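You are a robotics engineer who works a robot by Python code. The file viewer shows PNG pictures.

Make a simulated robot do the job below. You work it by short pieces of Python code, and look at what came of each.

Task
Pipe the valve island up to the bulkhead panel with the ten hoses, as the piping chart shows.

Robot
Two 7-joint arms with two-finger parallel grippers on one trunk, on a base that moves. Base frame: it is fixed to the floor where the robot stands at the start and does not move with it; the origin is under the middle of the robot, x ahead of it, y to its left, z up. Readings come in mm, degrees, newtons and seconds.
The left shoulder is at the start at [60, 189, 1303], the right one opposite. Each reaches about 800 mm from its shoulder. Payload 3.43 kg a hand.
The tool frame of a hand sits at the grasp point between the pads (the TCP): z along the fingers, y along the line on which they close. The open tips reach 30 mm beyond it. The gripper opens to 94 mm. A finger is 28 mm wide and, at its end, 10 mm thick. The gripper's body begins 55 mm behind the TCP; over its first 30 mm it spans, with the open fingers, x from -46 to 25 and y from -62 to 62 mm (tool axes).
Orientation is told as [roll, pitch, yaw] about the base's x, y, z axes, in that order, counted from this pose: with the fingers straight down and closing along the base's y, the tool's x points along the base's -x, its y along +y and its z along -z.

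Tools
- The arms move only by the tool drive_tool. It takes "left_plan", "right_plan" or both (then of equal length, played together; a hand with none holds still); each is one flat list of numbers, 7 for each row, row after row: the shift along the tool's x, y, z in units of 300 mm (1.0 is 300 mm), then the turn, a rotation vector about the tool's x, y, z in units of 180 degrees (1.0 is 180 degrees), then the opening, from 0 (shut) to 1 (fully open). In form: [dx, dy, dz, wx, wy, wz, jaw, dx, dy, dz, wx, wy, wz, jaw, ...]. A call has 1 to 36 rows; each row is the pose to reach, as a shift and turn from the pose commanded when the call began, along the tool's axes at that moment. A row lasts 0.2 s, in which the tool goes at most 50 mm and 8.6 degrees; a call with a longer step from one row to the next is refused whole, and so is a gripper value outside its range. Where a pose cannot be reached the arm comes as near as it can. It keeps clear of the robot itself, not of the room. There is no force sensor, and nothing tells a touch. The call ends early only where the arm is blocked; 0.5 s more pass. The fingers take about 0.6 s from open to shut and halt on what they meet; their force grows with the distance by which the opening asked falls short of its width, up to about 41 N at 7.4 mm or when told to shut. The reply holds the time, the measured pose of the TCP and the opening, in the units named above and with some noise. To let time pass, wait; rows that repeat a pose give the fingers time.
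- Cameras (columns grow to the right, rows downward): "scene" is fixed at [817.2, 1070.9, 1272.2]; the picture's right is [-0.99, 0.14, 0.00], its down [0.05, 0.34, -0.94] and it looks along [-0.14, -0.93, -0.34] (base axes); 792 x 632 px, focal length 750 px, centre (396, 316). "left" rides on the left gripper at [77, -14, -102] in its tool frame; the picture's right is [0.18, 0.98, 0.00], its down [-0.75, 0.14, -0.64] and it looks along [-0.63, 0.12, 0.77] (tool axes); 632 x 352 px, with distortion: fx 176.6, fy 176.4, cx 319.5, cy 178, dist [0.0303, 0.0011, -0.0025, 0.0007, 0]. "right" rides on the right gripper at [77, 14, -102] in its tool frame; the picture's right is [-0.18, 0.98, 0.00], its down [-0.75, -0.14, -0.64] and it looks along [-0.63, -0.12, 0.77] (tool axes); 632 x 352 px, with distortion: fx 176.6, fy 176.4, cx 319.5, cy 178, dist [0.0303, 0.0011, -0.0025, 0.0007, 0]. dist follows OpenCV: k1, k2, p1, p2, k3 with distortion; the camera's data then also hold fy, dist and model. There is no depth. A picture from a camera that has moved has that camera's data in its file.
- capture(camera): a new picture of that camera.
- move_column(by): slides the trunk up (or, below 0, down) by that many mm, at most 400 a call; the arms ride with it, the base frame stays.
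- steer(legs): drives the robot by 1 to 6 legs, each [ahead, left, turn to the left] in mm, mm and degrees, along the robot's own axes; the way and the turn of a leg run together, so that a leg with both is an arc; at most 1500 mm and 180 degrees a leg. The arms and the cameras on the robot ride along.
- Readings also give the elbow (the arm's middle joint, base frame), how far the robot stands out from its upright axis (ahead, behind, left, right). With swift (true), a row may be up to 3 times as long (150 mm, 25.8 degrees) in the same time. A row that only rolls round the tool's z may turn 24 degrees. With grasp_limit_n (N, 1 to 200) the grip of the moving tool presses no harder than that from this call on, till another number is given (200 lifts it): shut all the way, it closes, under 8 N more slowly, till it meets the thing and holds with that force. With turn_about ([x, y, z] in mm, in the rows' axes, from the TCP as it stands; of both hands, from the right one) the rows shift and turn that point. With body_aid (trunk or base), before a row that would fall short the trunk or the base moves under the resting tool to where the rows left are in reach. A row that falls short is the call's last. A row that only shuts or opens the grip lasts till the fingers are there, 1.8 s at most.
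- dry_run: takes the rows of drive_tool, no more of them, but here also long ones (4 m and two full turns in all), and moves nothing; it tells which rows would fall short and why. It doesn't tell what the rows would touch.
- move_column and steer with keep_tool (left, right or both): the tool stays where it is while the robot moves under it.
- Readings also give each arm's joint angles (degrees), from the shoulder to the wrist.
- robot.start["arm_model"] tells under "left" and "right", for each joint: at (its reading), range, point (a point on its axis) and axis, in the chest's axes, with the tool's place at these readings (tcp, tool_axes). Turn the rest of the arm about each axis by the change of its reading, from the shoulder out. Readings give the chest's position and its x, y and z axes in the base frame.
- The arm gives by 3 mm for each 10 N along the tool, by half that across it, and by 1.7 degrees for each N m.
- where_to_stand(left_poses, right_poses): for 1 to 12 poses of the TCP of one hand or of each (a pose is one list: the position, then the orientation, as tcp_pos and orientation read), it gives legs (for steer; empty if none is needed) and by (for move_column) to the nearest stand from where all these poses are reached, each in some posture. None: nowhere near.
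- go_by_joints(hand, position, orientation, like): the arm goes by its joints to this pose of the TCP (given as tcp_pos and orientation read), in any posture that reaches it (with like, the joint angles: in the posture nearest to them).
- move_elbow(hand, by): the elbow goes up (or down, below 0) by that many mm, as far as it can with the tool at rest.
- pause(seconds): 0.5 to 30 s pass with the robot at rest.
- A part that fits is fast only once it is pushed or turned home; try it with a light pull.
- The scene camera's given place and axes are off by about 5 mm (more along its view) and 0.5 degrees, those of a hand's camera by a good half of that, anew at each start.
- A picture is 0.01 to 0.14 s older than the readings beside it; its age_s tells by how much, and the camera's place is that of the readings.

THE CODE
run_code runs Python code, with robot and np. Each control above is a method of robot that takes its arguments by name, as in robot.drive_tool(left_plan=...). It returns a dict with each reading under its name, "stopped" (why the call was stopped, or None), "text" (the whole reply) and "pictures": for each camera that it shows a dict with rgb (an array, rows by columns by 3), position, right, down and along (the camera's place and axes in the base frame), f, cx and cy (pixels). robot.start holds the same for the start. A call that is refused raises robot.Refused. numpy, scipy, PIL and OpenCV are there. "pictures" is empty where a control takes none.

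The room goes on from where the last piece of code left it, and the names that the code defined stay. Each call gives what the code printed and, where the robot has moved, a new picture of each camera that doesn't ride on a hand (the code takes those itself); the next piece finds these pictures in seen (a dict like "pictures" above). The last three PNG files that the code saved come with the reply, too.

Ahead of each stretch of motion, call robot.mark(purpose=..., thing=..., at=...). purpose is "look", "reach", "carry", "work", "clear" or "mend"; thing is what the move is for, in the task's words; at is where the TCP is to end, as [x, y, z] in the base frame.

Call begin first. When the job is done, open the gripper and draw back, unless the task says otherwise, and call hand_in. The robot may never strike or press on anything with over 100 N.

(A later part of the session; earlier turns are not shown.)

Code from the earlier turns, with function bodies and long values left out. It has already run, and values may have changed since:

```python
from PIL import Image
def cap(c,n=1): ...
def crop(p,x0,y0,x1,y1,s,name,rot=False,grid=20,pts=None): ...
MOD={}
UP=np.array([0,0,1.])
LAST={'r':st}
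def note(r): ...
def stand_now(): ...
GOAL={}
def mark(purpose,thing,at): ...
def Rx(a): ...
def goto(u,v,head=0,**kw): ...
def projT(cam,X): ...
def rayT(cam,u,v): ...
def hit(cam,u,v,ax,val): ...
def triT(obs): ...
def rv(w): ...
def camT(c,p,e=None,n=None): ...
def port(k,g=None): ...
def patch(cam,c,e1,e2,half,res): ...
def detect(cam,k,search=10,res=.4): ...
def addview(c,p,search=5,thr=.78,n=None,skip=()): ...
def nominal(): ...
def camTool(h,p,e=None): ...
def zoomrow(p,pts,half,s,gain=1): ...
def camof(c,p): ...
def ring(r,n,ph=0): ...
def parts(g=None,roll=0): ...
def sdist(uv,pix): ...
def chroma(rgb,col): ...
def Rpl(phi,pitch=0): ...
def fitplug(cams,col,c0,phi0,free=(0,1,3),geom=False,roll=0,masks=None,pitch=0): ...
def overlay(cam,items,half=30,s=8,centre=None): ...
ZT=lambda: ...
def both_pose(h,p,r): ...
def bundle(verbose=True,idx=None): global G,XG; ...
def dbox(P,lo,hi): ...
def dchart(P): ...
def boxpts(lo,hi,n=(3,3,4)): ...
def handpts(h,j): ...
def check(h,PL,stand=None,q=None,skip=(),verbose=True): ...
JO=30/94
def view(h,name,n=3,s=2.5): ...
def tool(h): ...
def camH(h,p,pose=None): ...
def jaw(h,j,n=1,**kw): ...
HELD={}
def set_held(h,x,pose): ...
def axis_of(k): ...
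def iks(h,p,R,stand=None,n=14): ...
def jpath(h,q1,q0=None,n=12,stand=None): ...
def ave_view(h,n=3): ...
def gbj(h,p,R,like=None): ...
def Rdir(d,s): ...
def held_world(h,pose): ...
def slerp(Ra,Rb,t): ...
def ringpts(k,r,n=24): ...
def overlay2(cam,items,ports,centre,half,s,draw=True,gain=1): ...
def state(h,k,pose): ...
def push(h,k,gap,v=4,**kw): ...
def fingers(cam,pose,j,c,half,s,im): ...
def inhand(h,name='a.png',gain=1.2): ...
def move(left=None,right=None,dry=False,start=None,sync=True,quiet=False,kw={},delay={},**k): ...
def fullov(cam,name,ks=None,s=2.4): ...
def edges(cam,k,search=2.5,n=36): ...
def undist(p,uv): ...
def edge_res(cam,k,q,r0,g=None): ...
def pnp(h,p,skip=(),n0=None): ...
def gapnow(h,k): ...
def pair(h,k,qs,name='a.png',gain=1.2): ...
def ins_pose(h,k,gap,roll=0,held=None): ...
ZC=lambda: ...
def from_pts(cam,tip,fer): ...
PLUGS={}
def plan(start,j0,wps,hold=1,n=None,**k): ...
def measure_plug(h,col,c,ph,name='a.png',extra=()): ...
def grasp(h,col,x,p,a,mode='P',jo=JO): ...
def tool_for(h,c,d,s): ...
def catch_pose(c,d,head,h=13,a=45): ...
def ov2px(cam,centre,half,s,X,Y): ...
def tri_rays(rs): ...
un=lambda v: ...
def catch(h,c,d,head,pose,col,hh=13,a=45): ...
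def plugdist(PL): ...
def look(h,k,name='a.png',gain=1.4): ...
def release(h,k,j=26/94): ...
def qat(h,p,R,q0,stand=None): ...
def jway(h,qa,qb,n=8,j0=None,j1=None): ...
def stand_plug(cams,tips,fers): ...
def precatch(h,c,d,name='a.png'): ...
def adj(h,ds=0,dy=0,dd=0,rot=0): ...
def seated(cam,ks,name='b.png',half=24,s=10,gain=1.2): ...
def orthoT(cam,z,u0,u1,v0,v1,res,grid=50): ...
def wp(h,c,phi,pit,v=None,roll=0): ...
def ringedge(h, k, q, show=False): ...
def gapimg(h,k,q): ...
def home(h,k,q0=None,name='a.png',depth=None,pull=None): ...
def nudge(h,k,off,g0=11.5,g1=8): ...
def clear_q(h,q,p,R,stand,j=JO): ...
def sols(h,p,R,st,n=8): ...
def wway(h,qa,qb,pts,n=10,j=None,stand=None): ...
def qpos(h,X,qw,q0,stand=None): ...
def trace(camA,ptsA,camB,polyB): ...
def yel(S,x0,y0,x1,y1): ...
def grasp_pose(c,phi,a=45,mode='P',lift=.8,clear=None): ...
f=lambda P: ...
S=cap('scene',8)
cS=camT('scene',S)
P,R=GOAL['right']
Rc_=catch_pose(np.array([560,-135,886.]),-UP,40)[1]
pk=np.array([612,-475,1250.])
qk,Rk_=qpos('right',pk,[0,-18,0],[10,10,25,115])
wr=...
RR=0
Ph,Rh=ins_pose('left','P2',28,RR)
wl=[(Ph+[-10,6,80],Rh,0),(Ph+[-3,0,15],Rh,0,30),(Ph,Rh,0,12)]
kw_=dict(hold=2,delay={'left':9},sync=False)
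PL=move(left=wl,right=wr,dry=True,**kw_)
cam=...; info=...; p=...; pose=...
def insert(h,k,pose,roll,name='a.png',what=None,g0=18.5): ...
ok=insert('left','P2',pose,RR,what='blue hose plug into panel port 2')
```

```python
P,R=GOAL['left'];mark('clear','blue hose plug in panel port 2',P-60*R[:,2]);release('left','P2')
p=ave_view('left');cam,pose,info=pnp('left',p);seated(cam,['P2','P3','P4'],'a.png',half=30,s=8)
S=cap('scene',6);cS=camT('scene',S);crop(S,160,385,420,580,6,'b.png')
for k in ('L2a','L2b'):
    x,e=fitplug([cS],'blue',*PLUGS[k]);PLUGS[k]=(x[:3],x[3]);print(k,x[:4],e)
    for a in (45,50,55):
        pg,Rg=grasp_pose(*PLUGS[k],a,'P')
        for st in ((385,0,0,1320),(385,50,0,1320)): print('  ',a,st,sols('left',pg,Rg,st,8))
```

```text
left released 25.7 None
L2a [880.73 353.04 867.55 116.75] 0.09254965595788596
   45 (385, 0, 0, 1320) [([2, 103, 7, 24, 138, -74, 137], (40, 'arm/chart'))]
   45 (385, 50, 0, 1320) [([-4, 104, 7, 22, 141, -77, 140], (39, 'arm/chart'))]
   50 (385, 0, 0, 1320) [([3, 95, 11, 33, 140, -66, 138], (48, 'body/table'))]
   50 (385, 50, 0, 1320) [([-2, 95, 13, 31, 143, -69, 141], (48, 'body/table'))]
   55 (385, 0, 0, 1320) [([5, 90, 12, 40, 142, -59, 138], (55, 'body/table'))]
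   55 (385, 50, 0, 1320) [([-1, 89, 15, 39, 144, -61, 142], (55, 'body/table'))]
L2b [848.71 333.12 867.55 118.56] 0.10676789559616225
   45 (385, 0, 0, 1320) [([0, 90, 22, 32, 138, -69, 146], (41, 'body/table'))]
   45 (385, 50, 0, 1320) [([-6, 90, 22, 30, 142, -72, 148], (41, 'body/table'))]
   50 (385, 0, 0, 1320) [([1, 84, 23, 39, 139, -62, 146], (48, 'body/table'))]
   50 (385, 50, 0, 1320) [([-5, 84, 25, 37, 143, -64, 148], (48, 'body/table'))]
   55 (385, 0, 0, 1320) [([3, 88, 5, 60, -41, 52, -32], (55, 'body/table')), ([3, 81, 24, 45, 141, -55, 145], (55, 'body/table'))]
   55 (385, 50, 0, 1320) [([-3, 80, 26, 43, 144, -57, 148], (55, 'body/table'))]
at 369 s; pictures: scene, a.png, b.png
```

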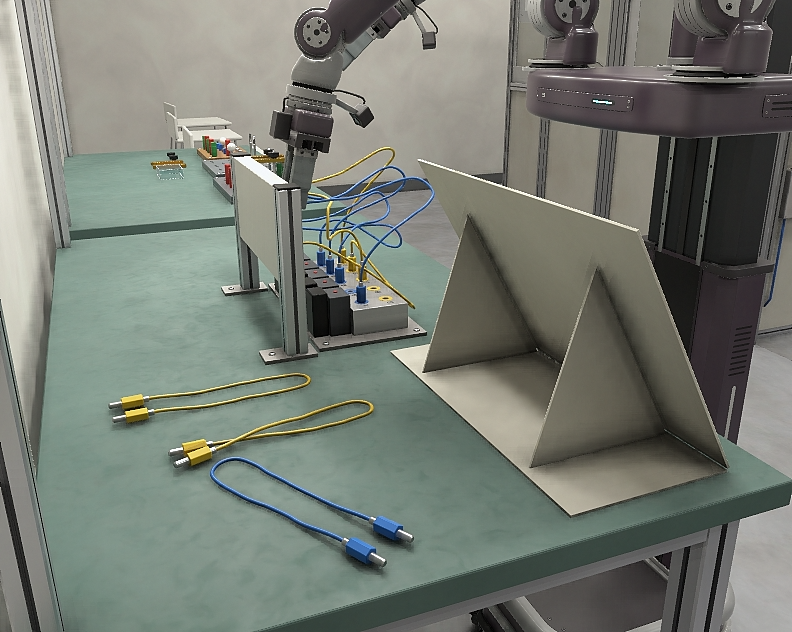

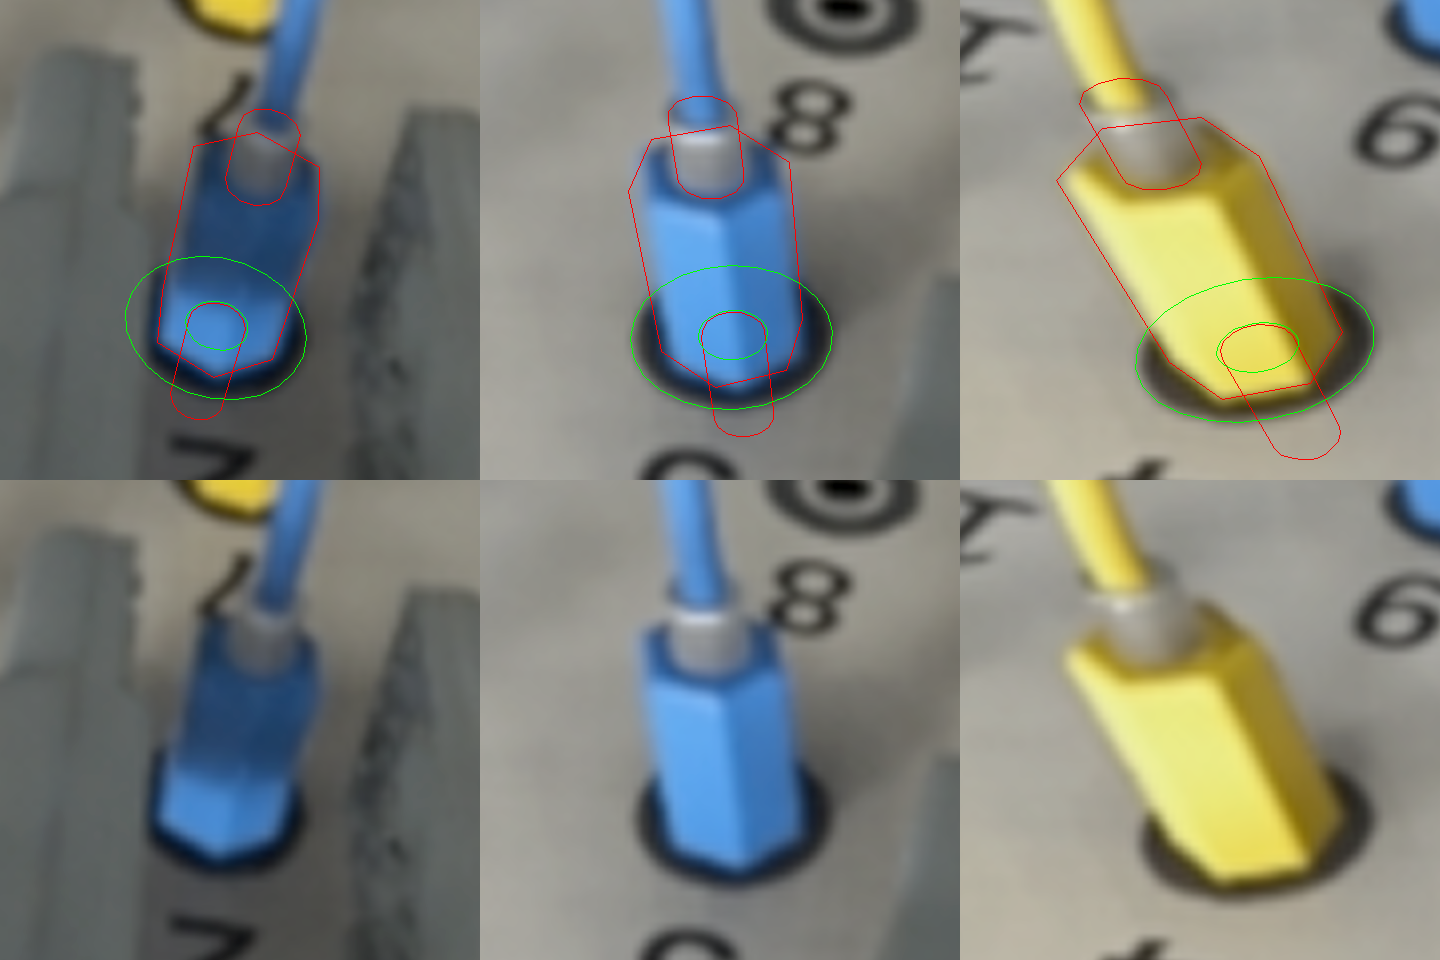

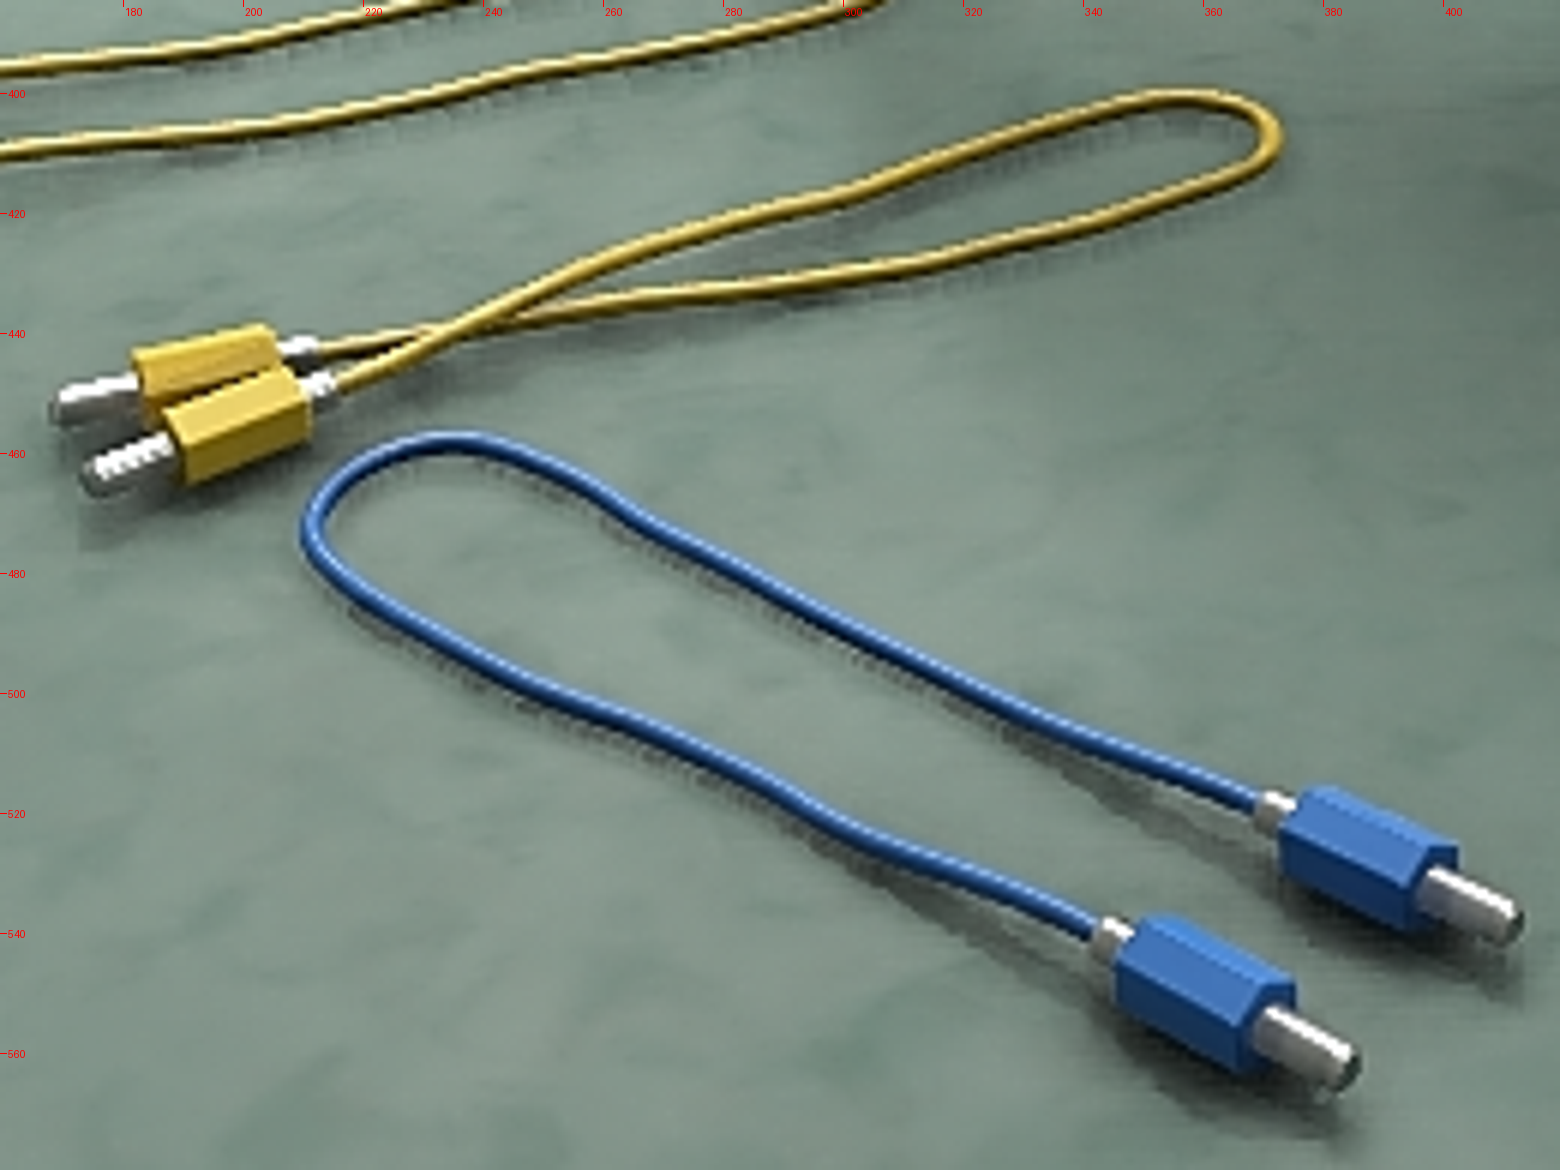

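```python
AL=58;cB,phB=PLUGS['L2b'];pg,Rg=grasp_pose(cB,phB,AL,'P');stP=(388,-15,0,1320);print(sols('left',pg,Rg,stP))
P,R=GOAL['left'];q0=np.array(LAST['r']['left_joint angles']);p1=P-50*R[:,2];q1=qat('left',p1,R,q0)
pk=np.array([665,110,1215.]);qk,Rk_=qpos('left',pk,[-35,42,-25],[5,25,15,100]);print(qk.round())
wl=[(p1,R,None,30)]+wway('left',q1,qk,[p1,(750,-170,1190),(705,-40,1225),pk],8,JO)
PL=move(left=wl,dry=True);qs=check('left',PL['left'])
if PL['ok']:
    mark('reach','blue hose plug behind the chart',pg+[0,0,45]);move(left=wl)
    goto(388,-15,0)
    wl=[(pg+[0,0,45],Rg,JO)]
    PL=move(left=wl+[(pg,Rg,JO)],dry=True);qs=check('left',PL['left']);print(qs[::2].round())
```

```text
[([6, 82, 13, 58, -41, 48, -34], (59, 'body/table')), ([6, 79, 23, 50, 140, -50, 144], (59, 'body/table'))]
[  3.  24.  15.  97. -35.  42. -25.]
14 rows: every row is in reach
left ik worst 0.1 end q [  3  26  12  99 -35  42 -25] near: [(('fing', 'panel'), 5, 0)]
left t 372.2 rows 14 err [ 0.98 -0.79  1.48] ang 0.27 w 29.5 q [  3  24  13  98 -35  42 -25]
t 374.7 stopped None stand [ 383.2  -18.6   -0.1 1325.1]
  left [ 868.57  274.58 1216.77] z [ 0.1   0.39 -0.91] x [-0.69  0.69  0.22] w 29.5 q [  3  24  13  98 -35  42 -25]
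  right [ 810.51 -310.2  1250.49] z [ 0.69 -0.19 -0.7 ] x [-0.67  0.19 -0.71] w 45.1 q [ 16  -9  34 127  -1 -16   1]
11 rows: every row is in reach
left ik worst 0.2 end q [  7  85  11  56 -41  49 -35] near: [(('fing', 'table'), 0, 9)]
[[  4.  26.  14.  97. -36.  42. -25.]
 [  5.  36.  16.  92. -39.  40. -25.]
 [  6.  50.  17.  83. -41.  42. -27.]
 [  6.  67.  15.  71. -41.  46. -32.]
 [  7.  83.  12.  58. -41.  49. -35.]
 [  7.  85.  11.  56. -41.  49. -35.]]
at 375 s; pictures: scene
```

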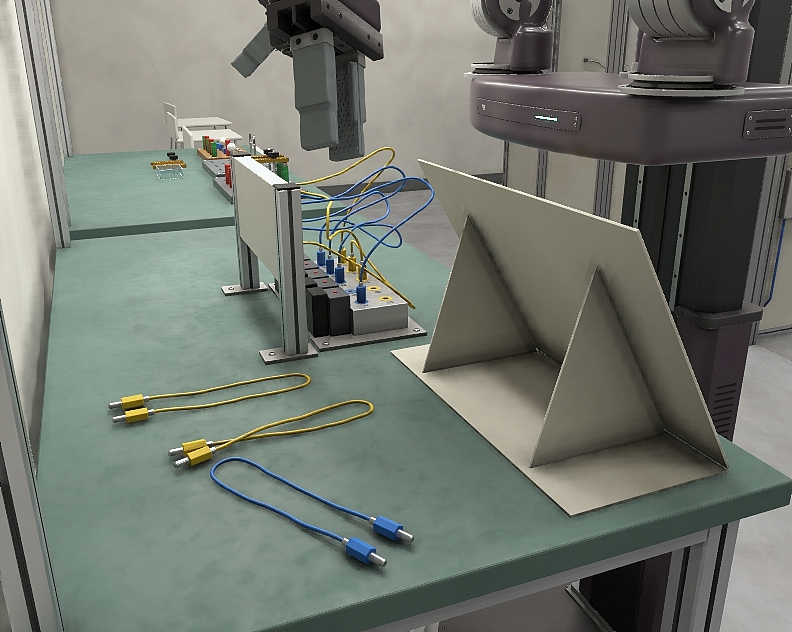

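```python
import inspect
print(cB,phB,pg,stand_now())
mark('reach','blue hose, plug for panel port 6',pg)
r=move(left=wl,hold=2)
x,p=measure_plug('left','blue',cB,phB)
```

```text
[848.71 333.12 867.55] 118.55901981780785 [857.08 317.75 892.54] (np.float64(383.20955738840377), np.float64(-18.554921885679107), -0.10000000000000142, 1325.1)
left t 377.7 rows 11 err [ 1.17 -2.51 -0.95] ang 0.22 w 29.5 q [  6  74  15  64 -41  49 -34]
plug [849.57 330.9  867.55 121.98] rms 0.106
at 378 s; pictures: scene, a.png
```

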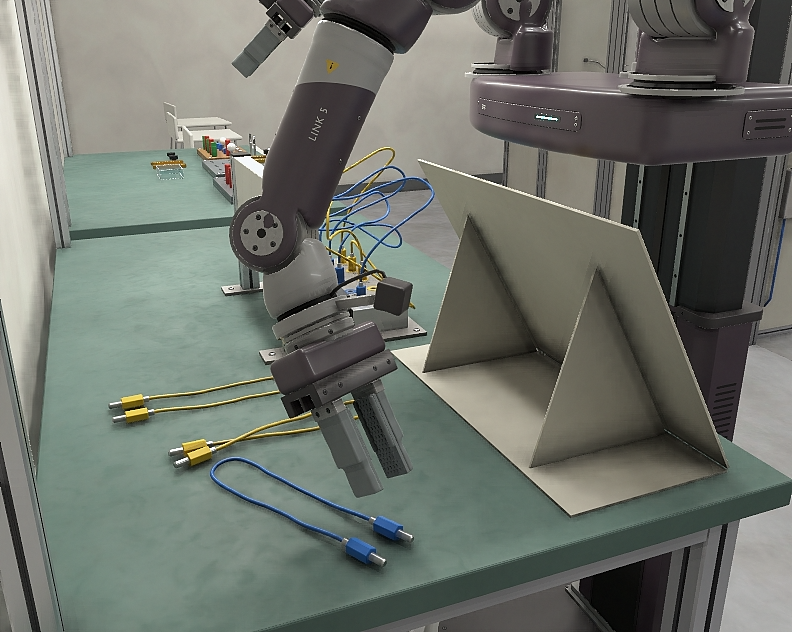

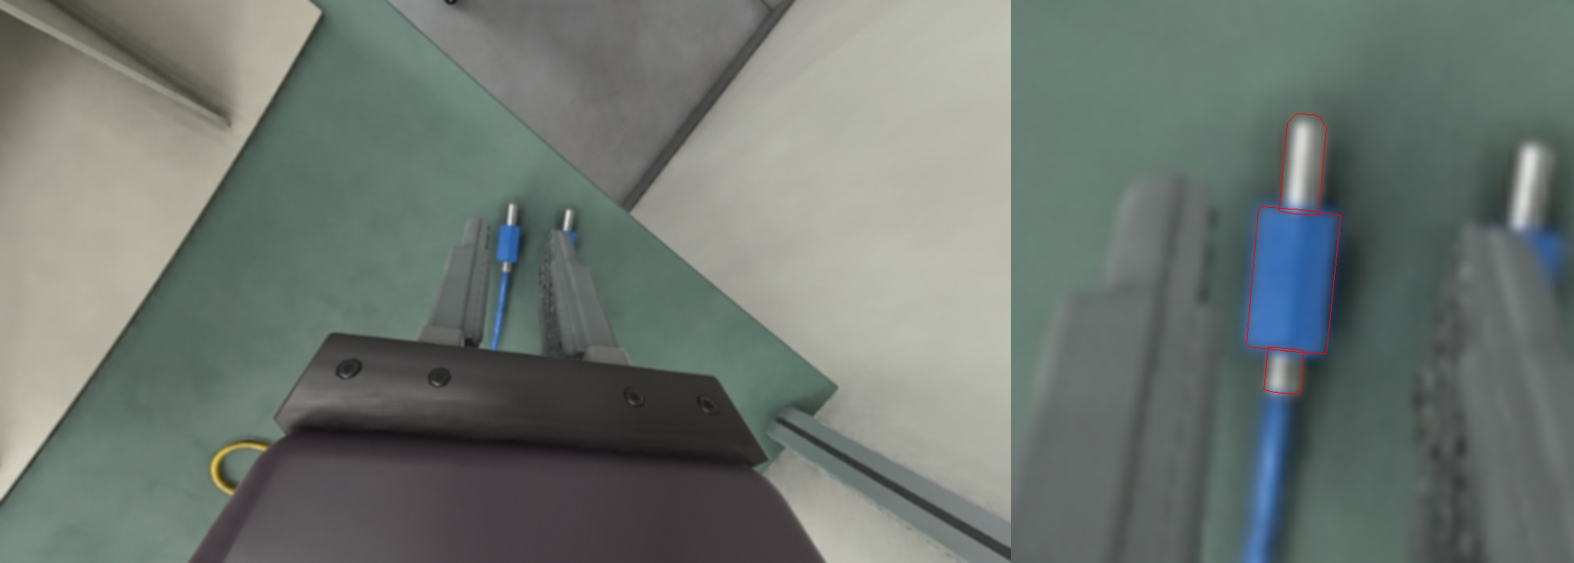

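```python
ok=grasp('left','blue',x,p,AL,mode='P');print(ok,HELD['left'])
```

```text
left t 378.8 rows 5 err [0.35 0.86 0.8 ] ang 0.49 w 29.5 q [  6  86  11  54 -38  52 -35]
plug now [849.28 331.51 867.55 122.1 ] 0.135 in tool [ 1.16 -0.47 31.22]
left width 11.9 None
height offsets [np.float64(0.0), np.float64(0.8), np.float64(0.03)]
left holds at [ 1.48  0.   30.72] angle 58.0
True {'c': array([ 1.48,  0.  , 30.72]), 'd': array([0.85, 0.  , 0.53]), 'col': 'blue'}
at 379 s; pictures: scene, a.png
```

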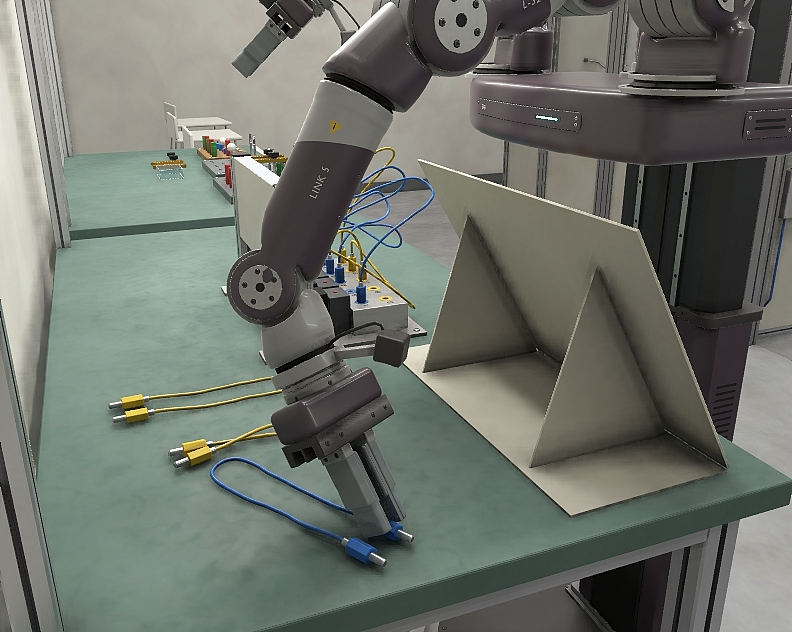

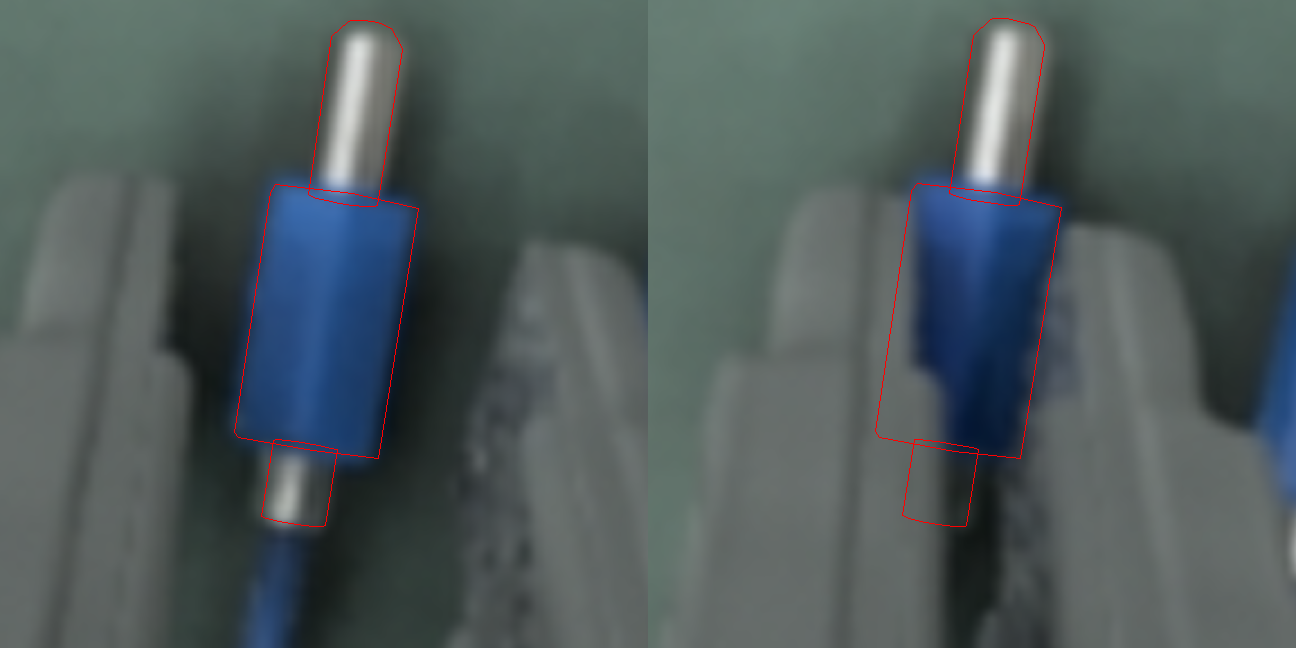

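```python
c0=held_world('left',GOAL['left'])[0];print(c0)
W=[wp('left',c0+[0,0,25],122,0,60),wp('left',(858,315,980),112,0),wp('left',(865,295,1100),80,0),wp('left',(868,275,1220),40,3),wp('left',(865,255,1330),5,6),wp('left',(850,215,1400),-20,8)]
PL=move(left=W,dry=True,smooth=3,start={'left':GOAL['left']})
qs=check('left',PL['left']);print(np.round(qs[::3]).astype(int))
```

```text
[849.55 330.94 867.27]
24 rows: left hand would fall short: row 18, 19, 20, 21, 22, 23, 24 (row 18: joint 7 at its end (1 is at the shoulder); short by 22.0 mm and 7.0 degrees; another posture of the arm reaches the last pose; with body_aid the robot looks for a place from which the rows are in reach)
left ik worst 69.5 end q [  20   10  -25  127 -142  -43  -62] near: [(('fing', 'table'), 9, 0)]
[[   7   84   11   55  -38   51  -35]
 [   4   63   16   73  -43   48  -37]
 [   1   42   20   90  -54   41  -45]
 [   0   26   20  104  -65   33  -56]
 [   3   13   17  115  -71   23  -74]
 [   9   11   -5  129  -41   11 -130]
 [   7   -3    4  125  -15   14 -171]
 [  20   10  -25  127 -143  -42  -61]]
at 379 s; pictures: scene
```

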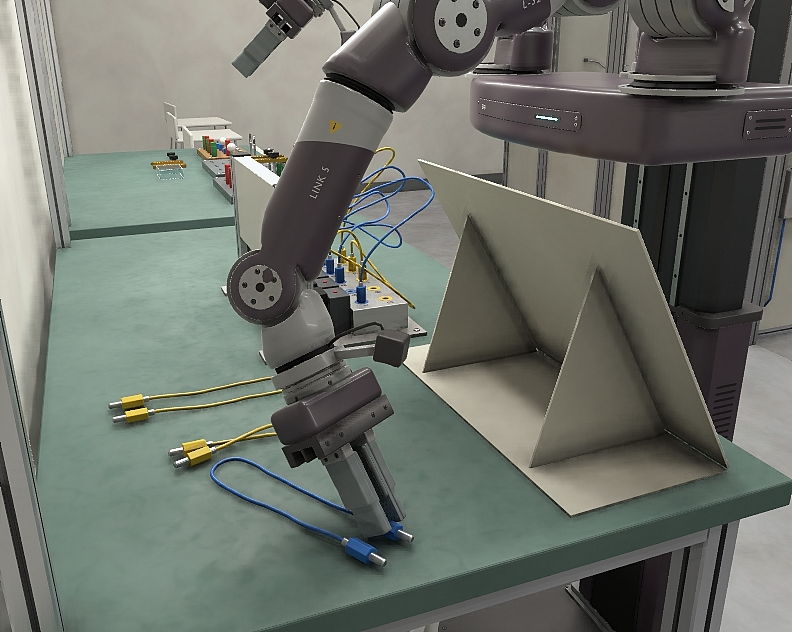

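```python
st2=(183,-190,0,1325.1);st1=stand_now()
print(MOD['left']['lo'],MOD['left']['hi'])
for roll in(-10,0,-20):
    P,R=ins_pose('left','P6',28,roll);print('P6',roll,P,sols('left',P,R,st2))
for ph in(-40,-20,0,20):
  for pit in(0,8,20):
    P,R,_=wp('left',(785,-40,1420),ph,pit);print(ph,pit,[s[0] for s in sols('left',P,R,st1)][:4],'|',[s[0] for s in sols('left',P,R,st2)][:3])
```

```text
[-129.  -18.  -26.    2. -164. -115. -172.] [129. 155.  95. 147. 164.  55. 172.]
P6 -10 [ 753.8  -140.16 1013.81] [([-15, 35, 66, 46, -136, 0, -25], (8, 'arm/chart')), ([-15, 54, 21, 85, 0, -13, -162], (8, 'arm/chart')), ([-15, 35, 66, 46, 41, 0, 157], (8, 'arm/chart')), ([-15, 35, 66, 46, 126, 0, 72], (8, 'arm/chart'))]
P6 0 [ 753.84 -144.54 1014.2 ] [([-20, 49, 32, 73, -117, 12, -45], (28, 'fing/postL')), ([-20, 48, 36, 71, 67, -11, 131], (28, 'fing/postL')), ([-20, 33, 81, 22, 140, -17, 56], (28, 'fing/postL'))]
P6 -20 [ 753.76 -135.9  1012.67] [([-11, 31, 91, 14, -126, -13, -33], (-18, 'arm/chart')), ([-11, 56, 18, 88, -31, -21, -130], (-18, 'arm/chart')), ([-11, 31, 89, 17, 58, 12, 143], (-18, 'arm/chart')), ([-11, 54, 22, 85, 148, 20, 51], (-18, 'arm/chart'))]
-40 0 [[-27, 2, -13, 115, 9, 46, 163]] | [[5, 35, -15, 72, -156, -66, -51]]
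-40 8 [[-26, 1, -21, 127, 16, 35, 156]] | [[8, 29, -12, 81, -145, -57, -61]]
-40 20 [[-24, -4, -18, 137, 41, 19, 131], [-24, -2, -23, 139, -139, -19, -49]] | [[12, 31, -23, 99, 55, 49, 100], [12, 23, -6, 91, -125, -49, -81]]
-20 0 [[-36, 2, -14, 115, -12, 47, -158]] | []
-20 8 [[-38, -2, -13, 123, -20, 36, -149], [-38, 0, -17, 124, 160, -36, 31]] | [[2, 29, -22, 95, 21, 43, 147], [2, 26, -17, 92, -159, -42, -33]]
-20 20 [[-41, -9, -8, 131, -48, 22, -121], [-41, -7, -11, 133, 132, -22, 59]] | [[4, 23, -20, 108, 45, 27, 122], [4, 19, -12, 105, -134, -27, -58]]
0 0 [[-44, 9, -20, 114, 154, -56, 55]] | []
0 8 [[-48, 6, -18, 120, -38, 50, -113], [-48, 4, -15, 119, 142, -50, 67]] | []
0 20 [[-53, 4, -19, 130, -60, 47, -90], [-53, -3, -7, 124, 120, -47, 90]] | [[-6, 21, -20, 111, -17, 17, -160]]
20 0 [[-48, 16, -21, 106, 148, -69, 78]] | []
20 8 [[-53, 12, -15, 109, 138, -67, 87]] | [[-13, 31, -23, 92, -28, 48, -134], [-13, 30, -22, 92, 152, -48, 46]]
20 20 [[-58, 7, -5, 112, 123, -67, 103]] | [[-15, 26, -22, 106, -52, 36, -110], [-16, 21, -11, 101, 128, -35, 70]]
at 379 s; pictures: none, as the robot has not moved
```

```python
def hp(h,P,R):
    c,Rp=held_world(h,(P,R));d=Rp[:,0];y=R[:,1]
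    return np.round(c),round(np.degrees(np.arctan2(d[1],d[0]))),round(np.degrees(np.arcsin(d[2]))),'roll',round(np.degrees(np.arcsin(y[2])))
qa=np.array(LAST['r']['left_joint angles'],float);print(qa)
for ph in (-50,-40,-20,0):
  for pit in (10,20,30):
    for c in ((855,240,1390),(785,-40,1420)):
      P,R,_=wp('left',c,ph,pit);print(c,ph,pit,[s[0] for s in sols('left',P,R,st1) if s[0][4]<0][:3])
```

```text
[  6.5  85.1  11.3  54.  -37.6  51.4 -35. ]
(855, 240, 1390) -50 10 [[32, 8, 8, 95, -135, -70, -98]]
(785, -40, 1420) -50 10 [[-20, -2, -12, 123, -147, -38, -50]]
(855, 240, 1390) -50 20 [[36, 6, 14, 96, -124, -72, -109]]
(785, -40, 1420) -50 20 [[-17, -7, -9, 130, -123, -31, -75]]
(855, 240, 1390) -50 30 [[40, 9, 13, 101, -114, -75, -120]]
(785, -40, 1420) -50 30 [[-13, -11, -1, 135, -92, -32, -106]]
(855, 240, 1390) -40 10 [[31, 7, 2, 104, -134, -61, -92]]
(785, -40, 1420) -40 10 []
(855, 240, 1390) -40 20 [[35, 4, 8, 107, -120, -62, -106]]
(785, -40, 1420) -40 20 [[-24, -2, -23, 139, -139, -19, -49]]
(855, 240, 1390) -40 30 [[39, 3, 12, 110, -108, -66, -119]]
(785, -40, 1420) -40 30 [[-22, -10, -10, 142, -80, -16, -109]]
(855, 240, 1390) -20 10 [[25, 5, -11, 121, -135, -43, -73]]
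(785, -40, 1420) -20 10 [[-39, -3, -14, 125, -23, 33, -146]]
(855, 240, 1390) -20 20 [[30, -2, 0, 123, -114, -41, -96]]
(785, -40, 1420) -20 20 [[-41, -9, -8, 131, -48, 22, -121]]
(855, 240, 1390) -20 30 [[33, -5, 8, 126, -93, -45, -118]]
(785, -40, 1420) -20 30 [[-43, -9, -10, 142, -95, 20, -73]]
(855, 240, 1390) 0 10 [[16, -5, -1, 121, -156, -26, -33]]
(785, -40, 1420) 0 10 [[-49, 5, -18, 122, -41, 49, -110]]
(855, 240, 1390) 0 20 [[17, -2, -13, 136, -119, -15, -71]]
(785, -40, 1420) 0 20 [[-53, 4, -19, 130, -60, 47, -90]]
(855, 240, 1390) 0 30 [[19, -10, 3, 137, -60, -19, -130]]
(785, -40, 1420) 0 30 [[-57, 6, -23, 140, -79, 49, -70]]
at 379 s; pictures: none, as the robot has not moved
```

```python
Pt,Rt,_=wp('left',(855,235,1390),-22,18);qb=qat('left',Pt,Rt,[30,-2,0,123,-114,-41,-96]);print(qb)
P0,R0=GOAL['left']
P1=P0+[0,0,30];q1=qat('left',P1,R0,qa)
ww=wway('left',q1,qb,[P1,(865,305,1000),(868,290,1150),(862,265,1300),Pt],n=10,j=0.)
W=[(P1,R0,0.,60)]+ww
for w in W: print(hp('left',w[0],w[1]))
PL=move(left=W,dry=True,smooth=3,start={'left':GOAL['left']})
qs=check('left',PL['left']);print(np.round(qs[::2]).astype(int))
```

```text
[  28.71   -0.99   -0.91  121.63 -118.24  -42.21  -92.1 ]
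(array([850., 331., 897.]), 122, 0, 'roll', 0)
(array([858., 325., 945.]), 106, -3, 'roll', -1)
(array([865., 318., 994.]), 91, -6, 'roll', 0)
(array([ 871.,  311., 1042.]), 77, -9, 'roll', 3)
(array([ 876.,  303., 1092.]), 62, -10, 'roll', 8)
(array([ 881.,  294., 1142.]), 48, -8, 'roll', 13)
(array([ 883.,  282., 1192.]), 35, -4, 'roll', 17)
(array([ 884.,  270., 1243.]), 22, 3, 'roll', 18)
(array([ 880.,  259., 1293.]), 8, 10, 'roll', 15)
(array([ 868.,  247., 1342.]), -6, 15, 'roll', 9)
(array([ 855.,  235., 1390.]), -22, 18, 'roll', 0)
24 rows: every row is in reach
left ik worst 0.3 end q [  29    5  -13  128 -118  -42  -93] near: [(('fing', 'table'), 9, 0)]
[[   7   84   11   55  -38   51  -35]
 [   6   73   15   65  -42   47  -38]
 [   6   59   19   77  -49   38  -44]
 [   7   46   21   89  -56   29  -51]
 [   9   34   22   99  -63   19  -59]
 [  12   25   20  108  -68    9  -69]
 [  16   22    7  121  -73   -2  -78]
 [  19   20   -3  129  -88  -11  -78]
 [  23   14   -7  130  -99  -21  -81]
 [  26    9   -9  130 -108  -31  -86]
 [  28    6  -12  129 -116  -39  -91]
 [  29    5  -13  128 -118  -42  -93]]
at 379 s; pictures: scene
```

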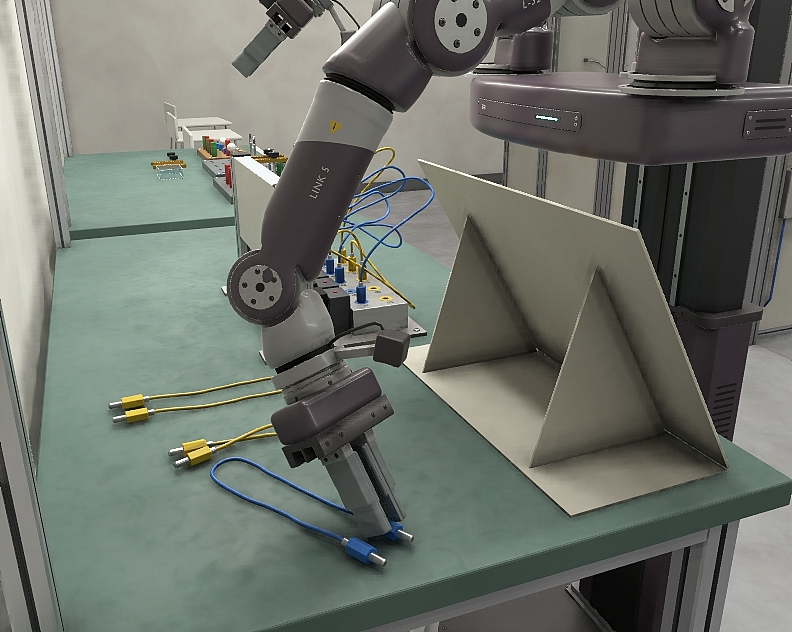

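```python
W2=W[:-3]+[(*W[-3][:3],24),(*W[-2][:3],16),(*W[-1][:3],20)]
mark('carry','blue hose for OUTFEED A to panel port 6',Pt)
r=move(left=W2,smooth=3,start={'left':GOAL['left']})
S=cap('scene');L=cap('left')
Image.fromarray(L['rgb']).resize((1264,704),Image.BICUBIC).save('a.png')
```

```text
left t 385.0 rows 26 err [0.08 0.96 0.23] ang 0.25 w 11.8 q [  29    6  -14  128 -118  -42  -92]
at 387 s; pictures: scene, a.png
```

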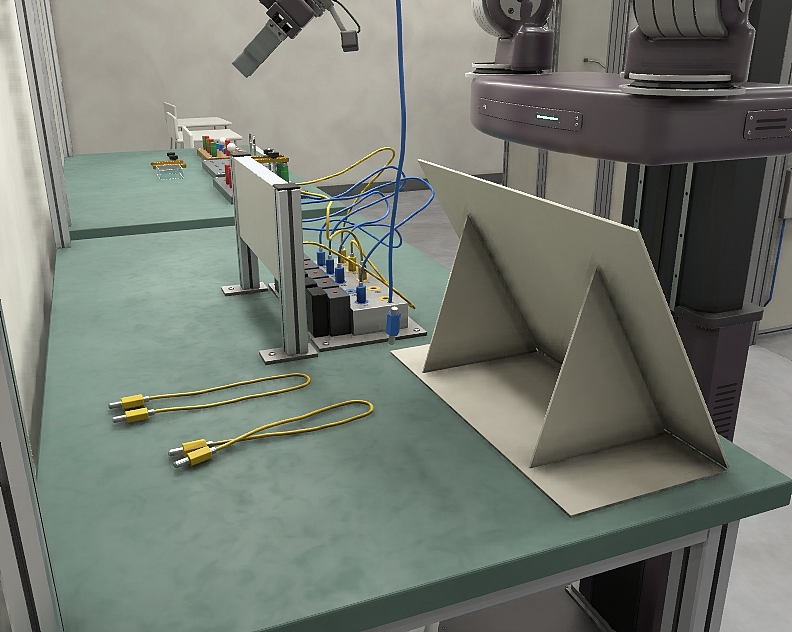

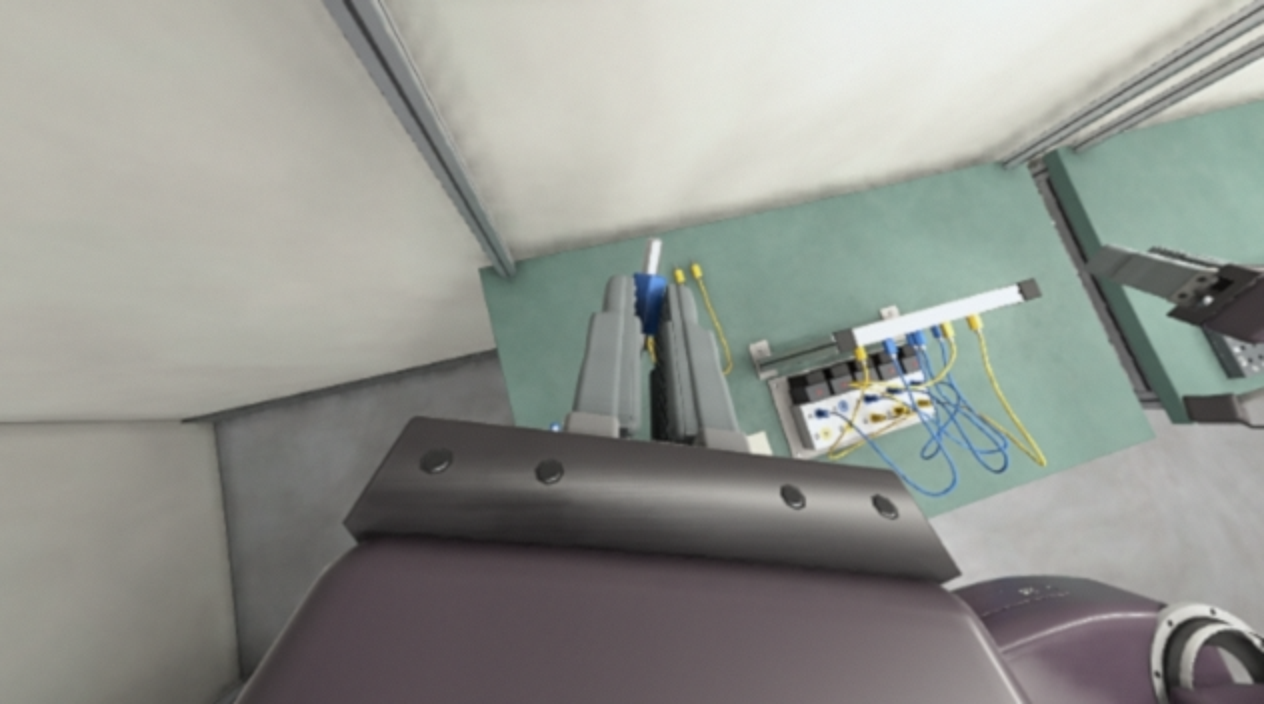

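```python
S=cap('scene');cS=camT('scene',S)
W=[wp('left',(785,-40,1420),-48,20)]
PL=move(left=W,dry=True,smooth=6.2,start={'left':GOAL['left']})
qs=check('left',PL['left']);print(np.round(qs[::3]).astype(int))
P,R,_=W[0];print(qat('left',P,R,qs[-1],st2))
print(hit(cS,392,344,1,250))
```

```text
14 rows: every row is in reach
left ik worst 0.2 end q [ -18   -4  -16  134 -125  -29  -71] near: []
[[  28    5  -14  129 -118  -42  -92]
 [  22    2  -14  132 -118  -41  -91]
 [   5   -4  -15  136 -120  -37  -84]
 [ -12   -5  -15  135 -123  -31  -74]
 [ -18   -4  -16  134 -125  -29  -71]]
[  13.5    32.97  -18.13   90.86 -125.36  -58.12  -85.24]
[ 811.22  250.   1004.81]
at 392 s; pictures: scene
```

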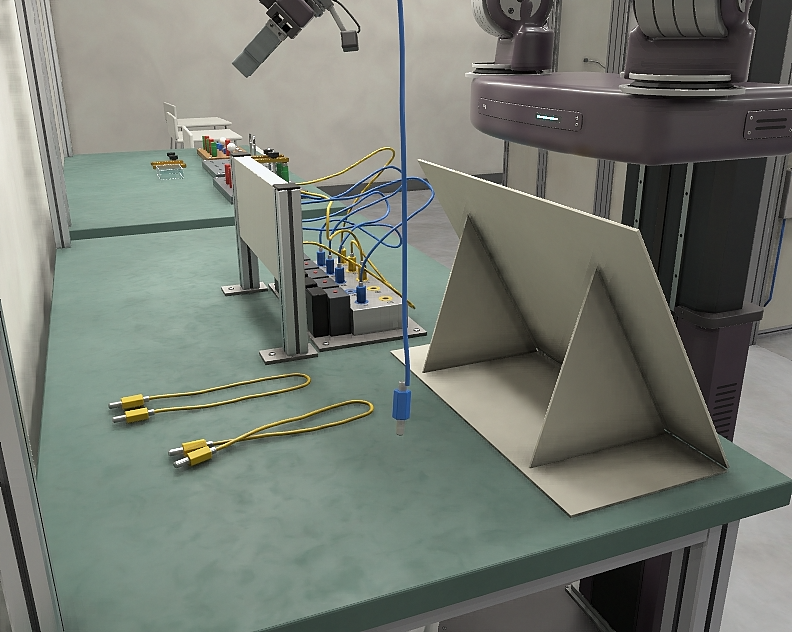

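```python
import time,cv2
def bluepx(rgb,box):
    x0,y0,x1,y1=box;a=rgb[y0:y1,x0:x1].astype(int);m=((a[...,2]-a[...,0]>55)&(a[...,2]-a[...,1]>25)).astype(np.uint8)
    m=cv2.morphologyEx(m,cv2.MORPH_OPEN,np.ones((7,7),np.uint8));n,l,st,ce=cv2.connectedComponentsWithStats(m)
    if n<2: return None
    i=1+np.argmax(st[1:,4]);return ce[i][0]+x0,ce[i][1]+y0,st[i,4]
obs=[]
for i in range(14):
    w0=time.time();r=robot.capture(camera='scene');w1=time.time();p=r['pictures']['scene']
    if i==0: print({k:(v if k not in('pictures','text') else '') for k,v in r.items()},[k for k in p], r['text'][:300])
    obs.append((r.get('clock'),p.get('age_s'),bluepx(p['rgb'],(372,290,450,520)),round(w1-w0,2)))
for o in obs: print(o)
```

```text
{'stopped': None, 'text': '', 'taken': '', 'pictures': ''} ['position', 'right', 'down', 'along', 'f', 'cx', 'cy', 'age_s', 'rgb'] taken
(None, 0.095, (np.float64(391.83142857142855), np.float64(375.74285714285713), np.int32(350)), 7.78)
(None, 0.114, (np.float64(399.9745958429561), np.float64(401.1454965357968), np.int32(433)), 1.97)
(None, 0.122, (np.float64(413.64686468646863), np.float64(366.8712871287129), np.int32(303)), 2.08)
(None, 0.106, (np.float64(401.4906542056075), np.float64(342.72429906542055), np.int32(214)), 2.33)
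(None, 0.104, (np.float64(389.6751269035533), np.float64(385.03299492385787), np.int32(394)), 2.0)
(None, 0.102, (np.float64(403.1165501165501), np.float64(397.2261072261072), np.int32(429)), 1.82)
(None, 0.1, (np.float64(414.4921875), np.float64(358.1875), np.int32(256)), 1.97)
(None, 0.118, (np.float64(400.21363636363634), np.float64(347.0863636363636), np.int32(220)), 1.92)
(None, 0.109, (np.float64(388.8186274509804), np.float64(393.19117647058823), np.int32(408)), 2.16)
(None, 0.117, (np.float64(408.9115479115479), np.float64(389.1646191646192), np.int32(407)), 1.91)
(None, 0.112, (np.float64(413.0), np.float64(346.3142857142857), np.int32(245)), 2.18)
(None, 0.09, (np.float64(393.4074074074074), np.float64(360.84814814814814), np.int32(270)), 2.13)
(None, 0.101, (np.float64(391.95754716981133), np.float64(397.0117924528302), np.int32(424)), 2.22)
(None, 0.123, (np.float64(413.3442136498516), np.float64(379.41543026706233), np.int32(337)), 1.8)
at 402 s; pictures: none, as the robot has not moved
```

```python
r=robot.pause(seconds=25);note(r)
obs=[]
for i in range(8):
    p=robot.capture(camera='scene')['pictures']['scene'];obs.append(np.round(bluepx(p['rgb'],(372,290,450,520)),1))
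print(np.array(obs))
```

```text
[[400.1 373.2 333. ]
 [400.1 373.2 334. ]
 [400.1 373.2 333. ]
 [400.2 373.2 332. ]
 [400.1 373.2 333. ]
 [400.1 373.2 332. ]
 [400.1 373.2 331. ]
 [400.2 373.3 334. ]]
at 431 s; pictures: scene
```

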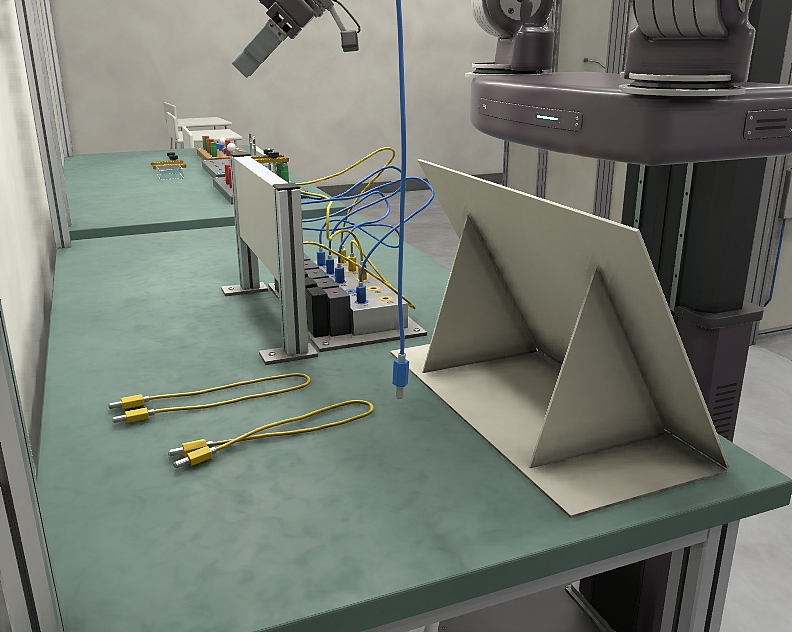

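```python
S=cap('scene');cS=camT('scene',S);print('tip',hit(cS,399.5,398,1,255),hit(cS,399.5,398,1,240))
W=[wp('left',(785,-40,1420),-48,20)]
mark('carry','blue hose for OUTFEED A to panel port 6',W[0][0])
r=move(left=W,smooth=6.2,start={'left':GOAL['left']})
r=goto(183,-190,0,keep_tool='left');print(stand_now(),np.round(r['left_joint angles']),np.round(r['right_joint angles']))
S=cap('scene',2);crop(S,280,120,480,380,4,'a.png')
```

```text
tip [805.92 255.   950.33] [799.99 240.   942.24]
left t 434.7 rows 14 err [0.75 0.94 0.45] ang 0.2 w 11.8 q [ -18   -6  -13  133 -126  -29  -70]
t 441.3 stopped None stand [ 180.3 -191.     0.4 1325.4]
  left [ 767.02  -15.4  1439.63] z [ 0.53 -0.58 -0.61] x [ 0.42 -0.45  0.79] w 11.8 q [  14   30  -14   89 -125  -58  -85]
  right [ 610.14 -479.51 1249.63] z [ 0.69 -0.19 -0.7 ] x [-0.67  0.19 -0.71] w 45.1 q [ 16  -9  34 126  -1 -16   1]
(np.float64(180.29626263733087), np.float64(-190.99994156808165), 0.3999999999999986, 1325.4) [  14.   30.  -14.   89. -125.  -58.  -85.] [ 16.  -9.  34. 126.  -1. -16.   1.]
at 441 s; pictures: scene, a.png
```

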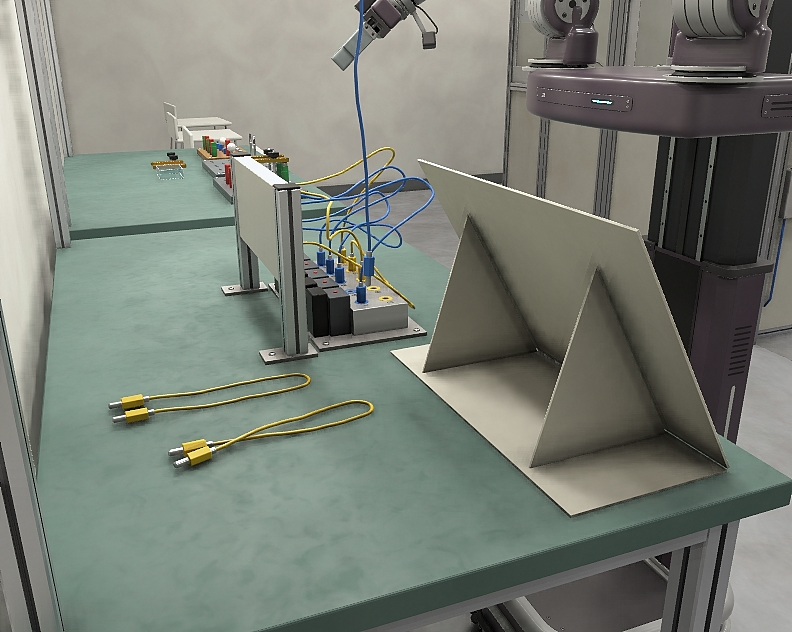

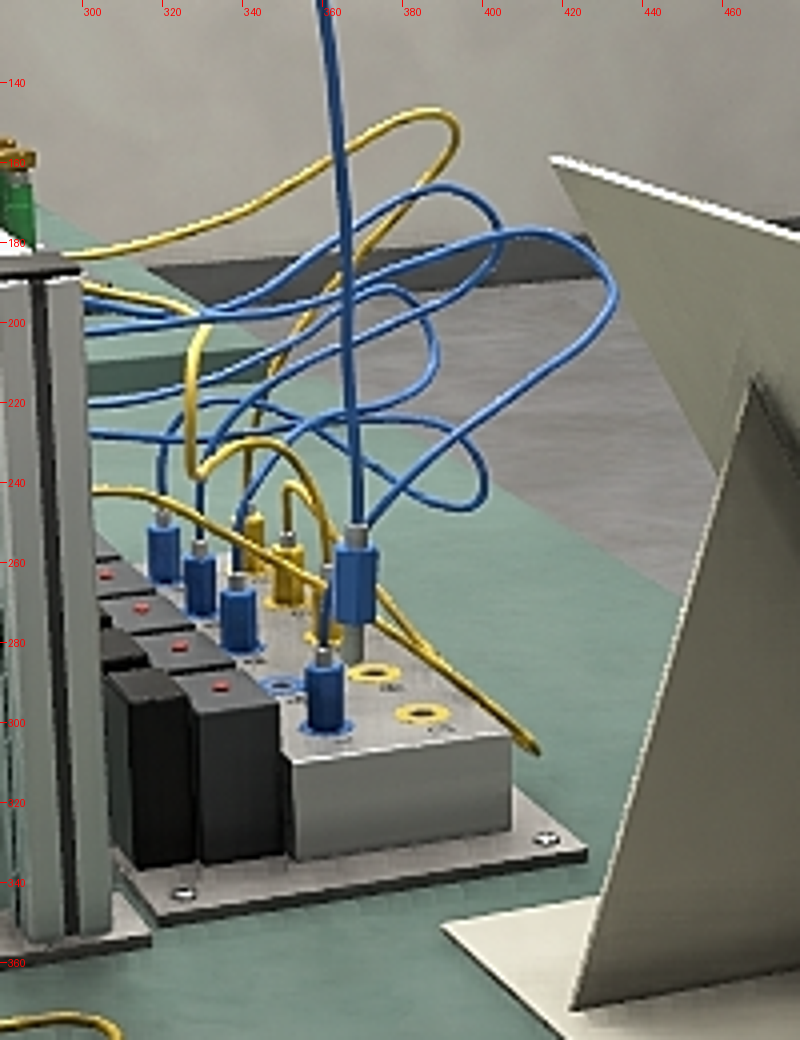

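```python
pR=ave_view('right',3);cR=camT('right',pR);pL=ave_view('left',3);cL=camT('left',pL);cS=camT('scene',S)
print(projT(cR,np.array([[585,-150,1060],[709,-145,930],[709,-197,905]])),projT(cL,np.array([[585,-150,1060],[709,-145,930],[709,-197,905]])))
crop(pR,120,60,400,260,4.5,'a.png');crop(pL,300,150,560,352,4.5,'b.png')
```

```text
[[ 8.63e+26 -7.91e+26]
 [ 1.12e+03 -8.14e+02]
 [ 7.82e+02 -5.38e+02]] [[377.   222.9 ]
 [336.97 196.07]
 [345.15 188.09]]
at 441 s; pictures: a.png, b.png
```

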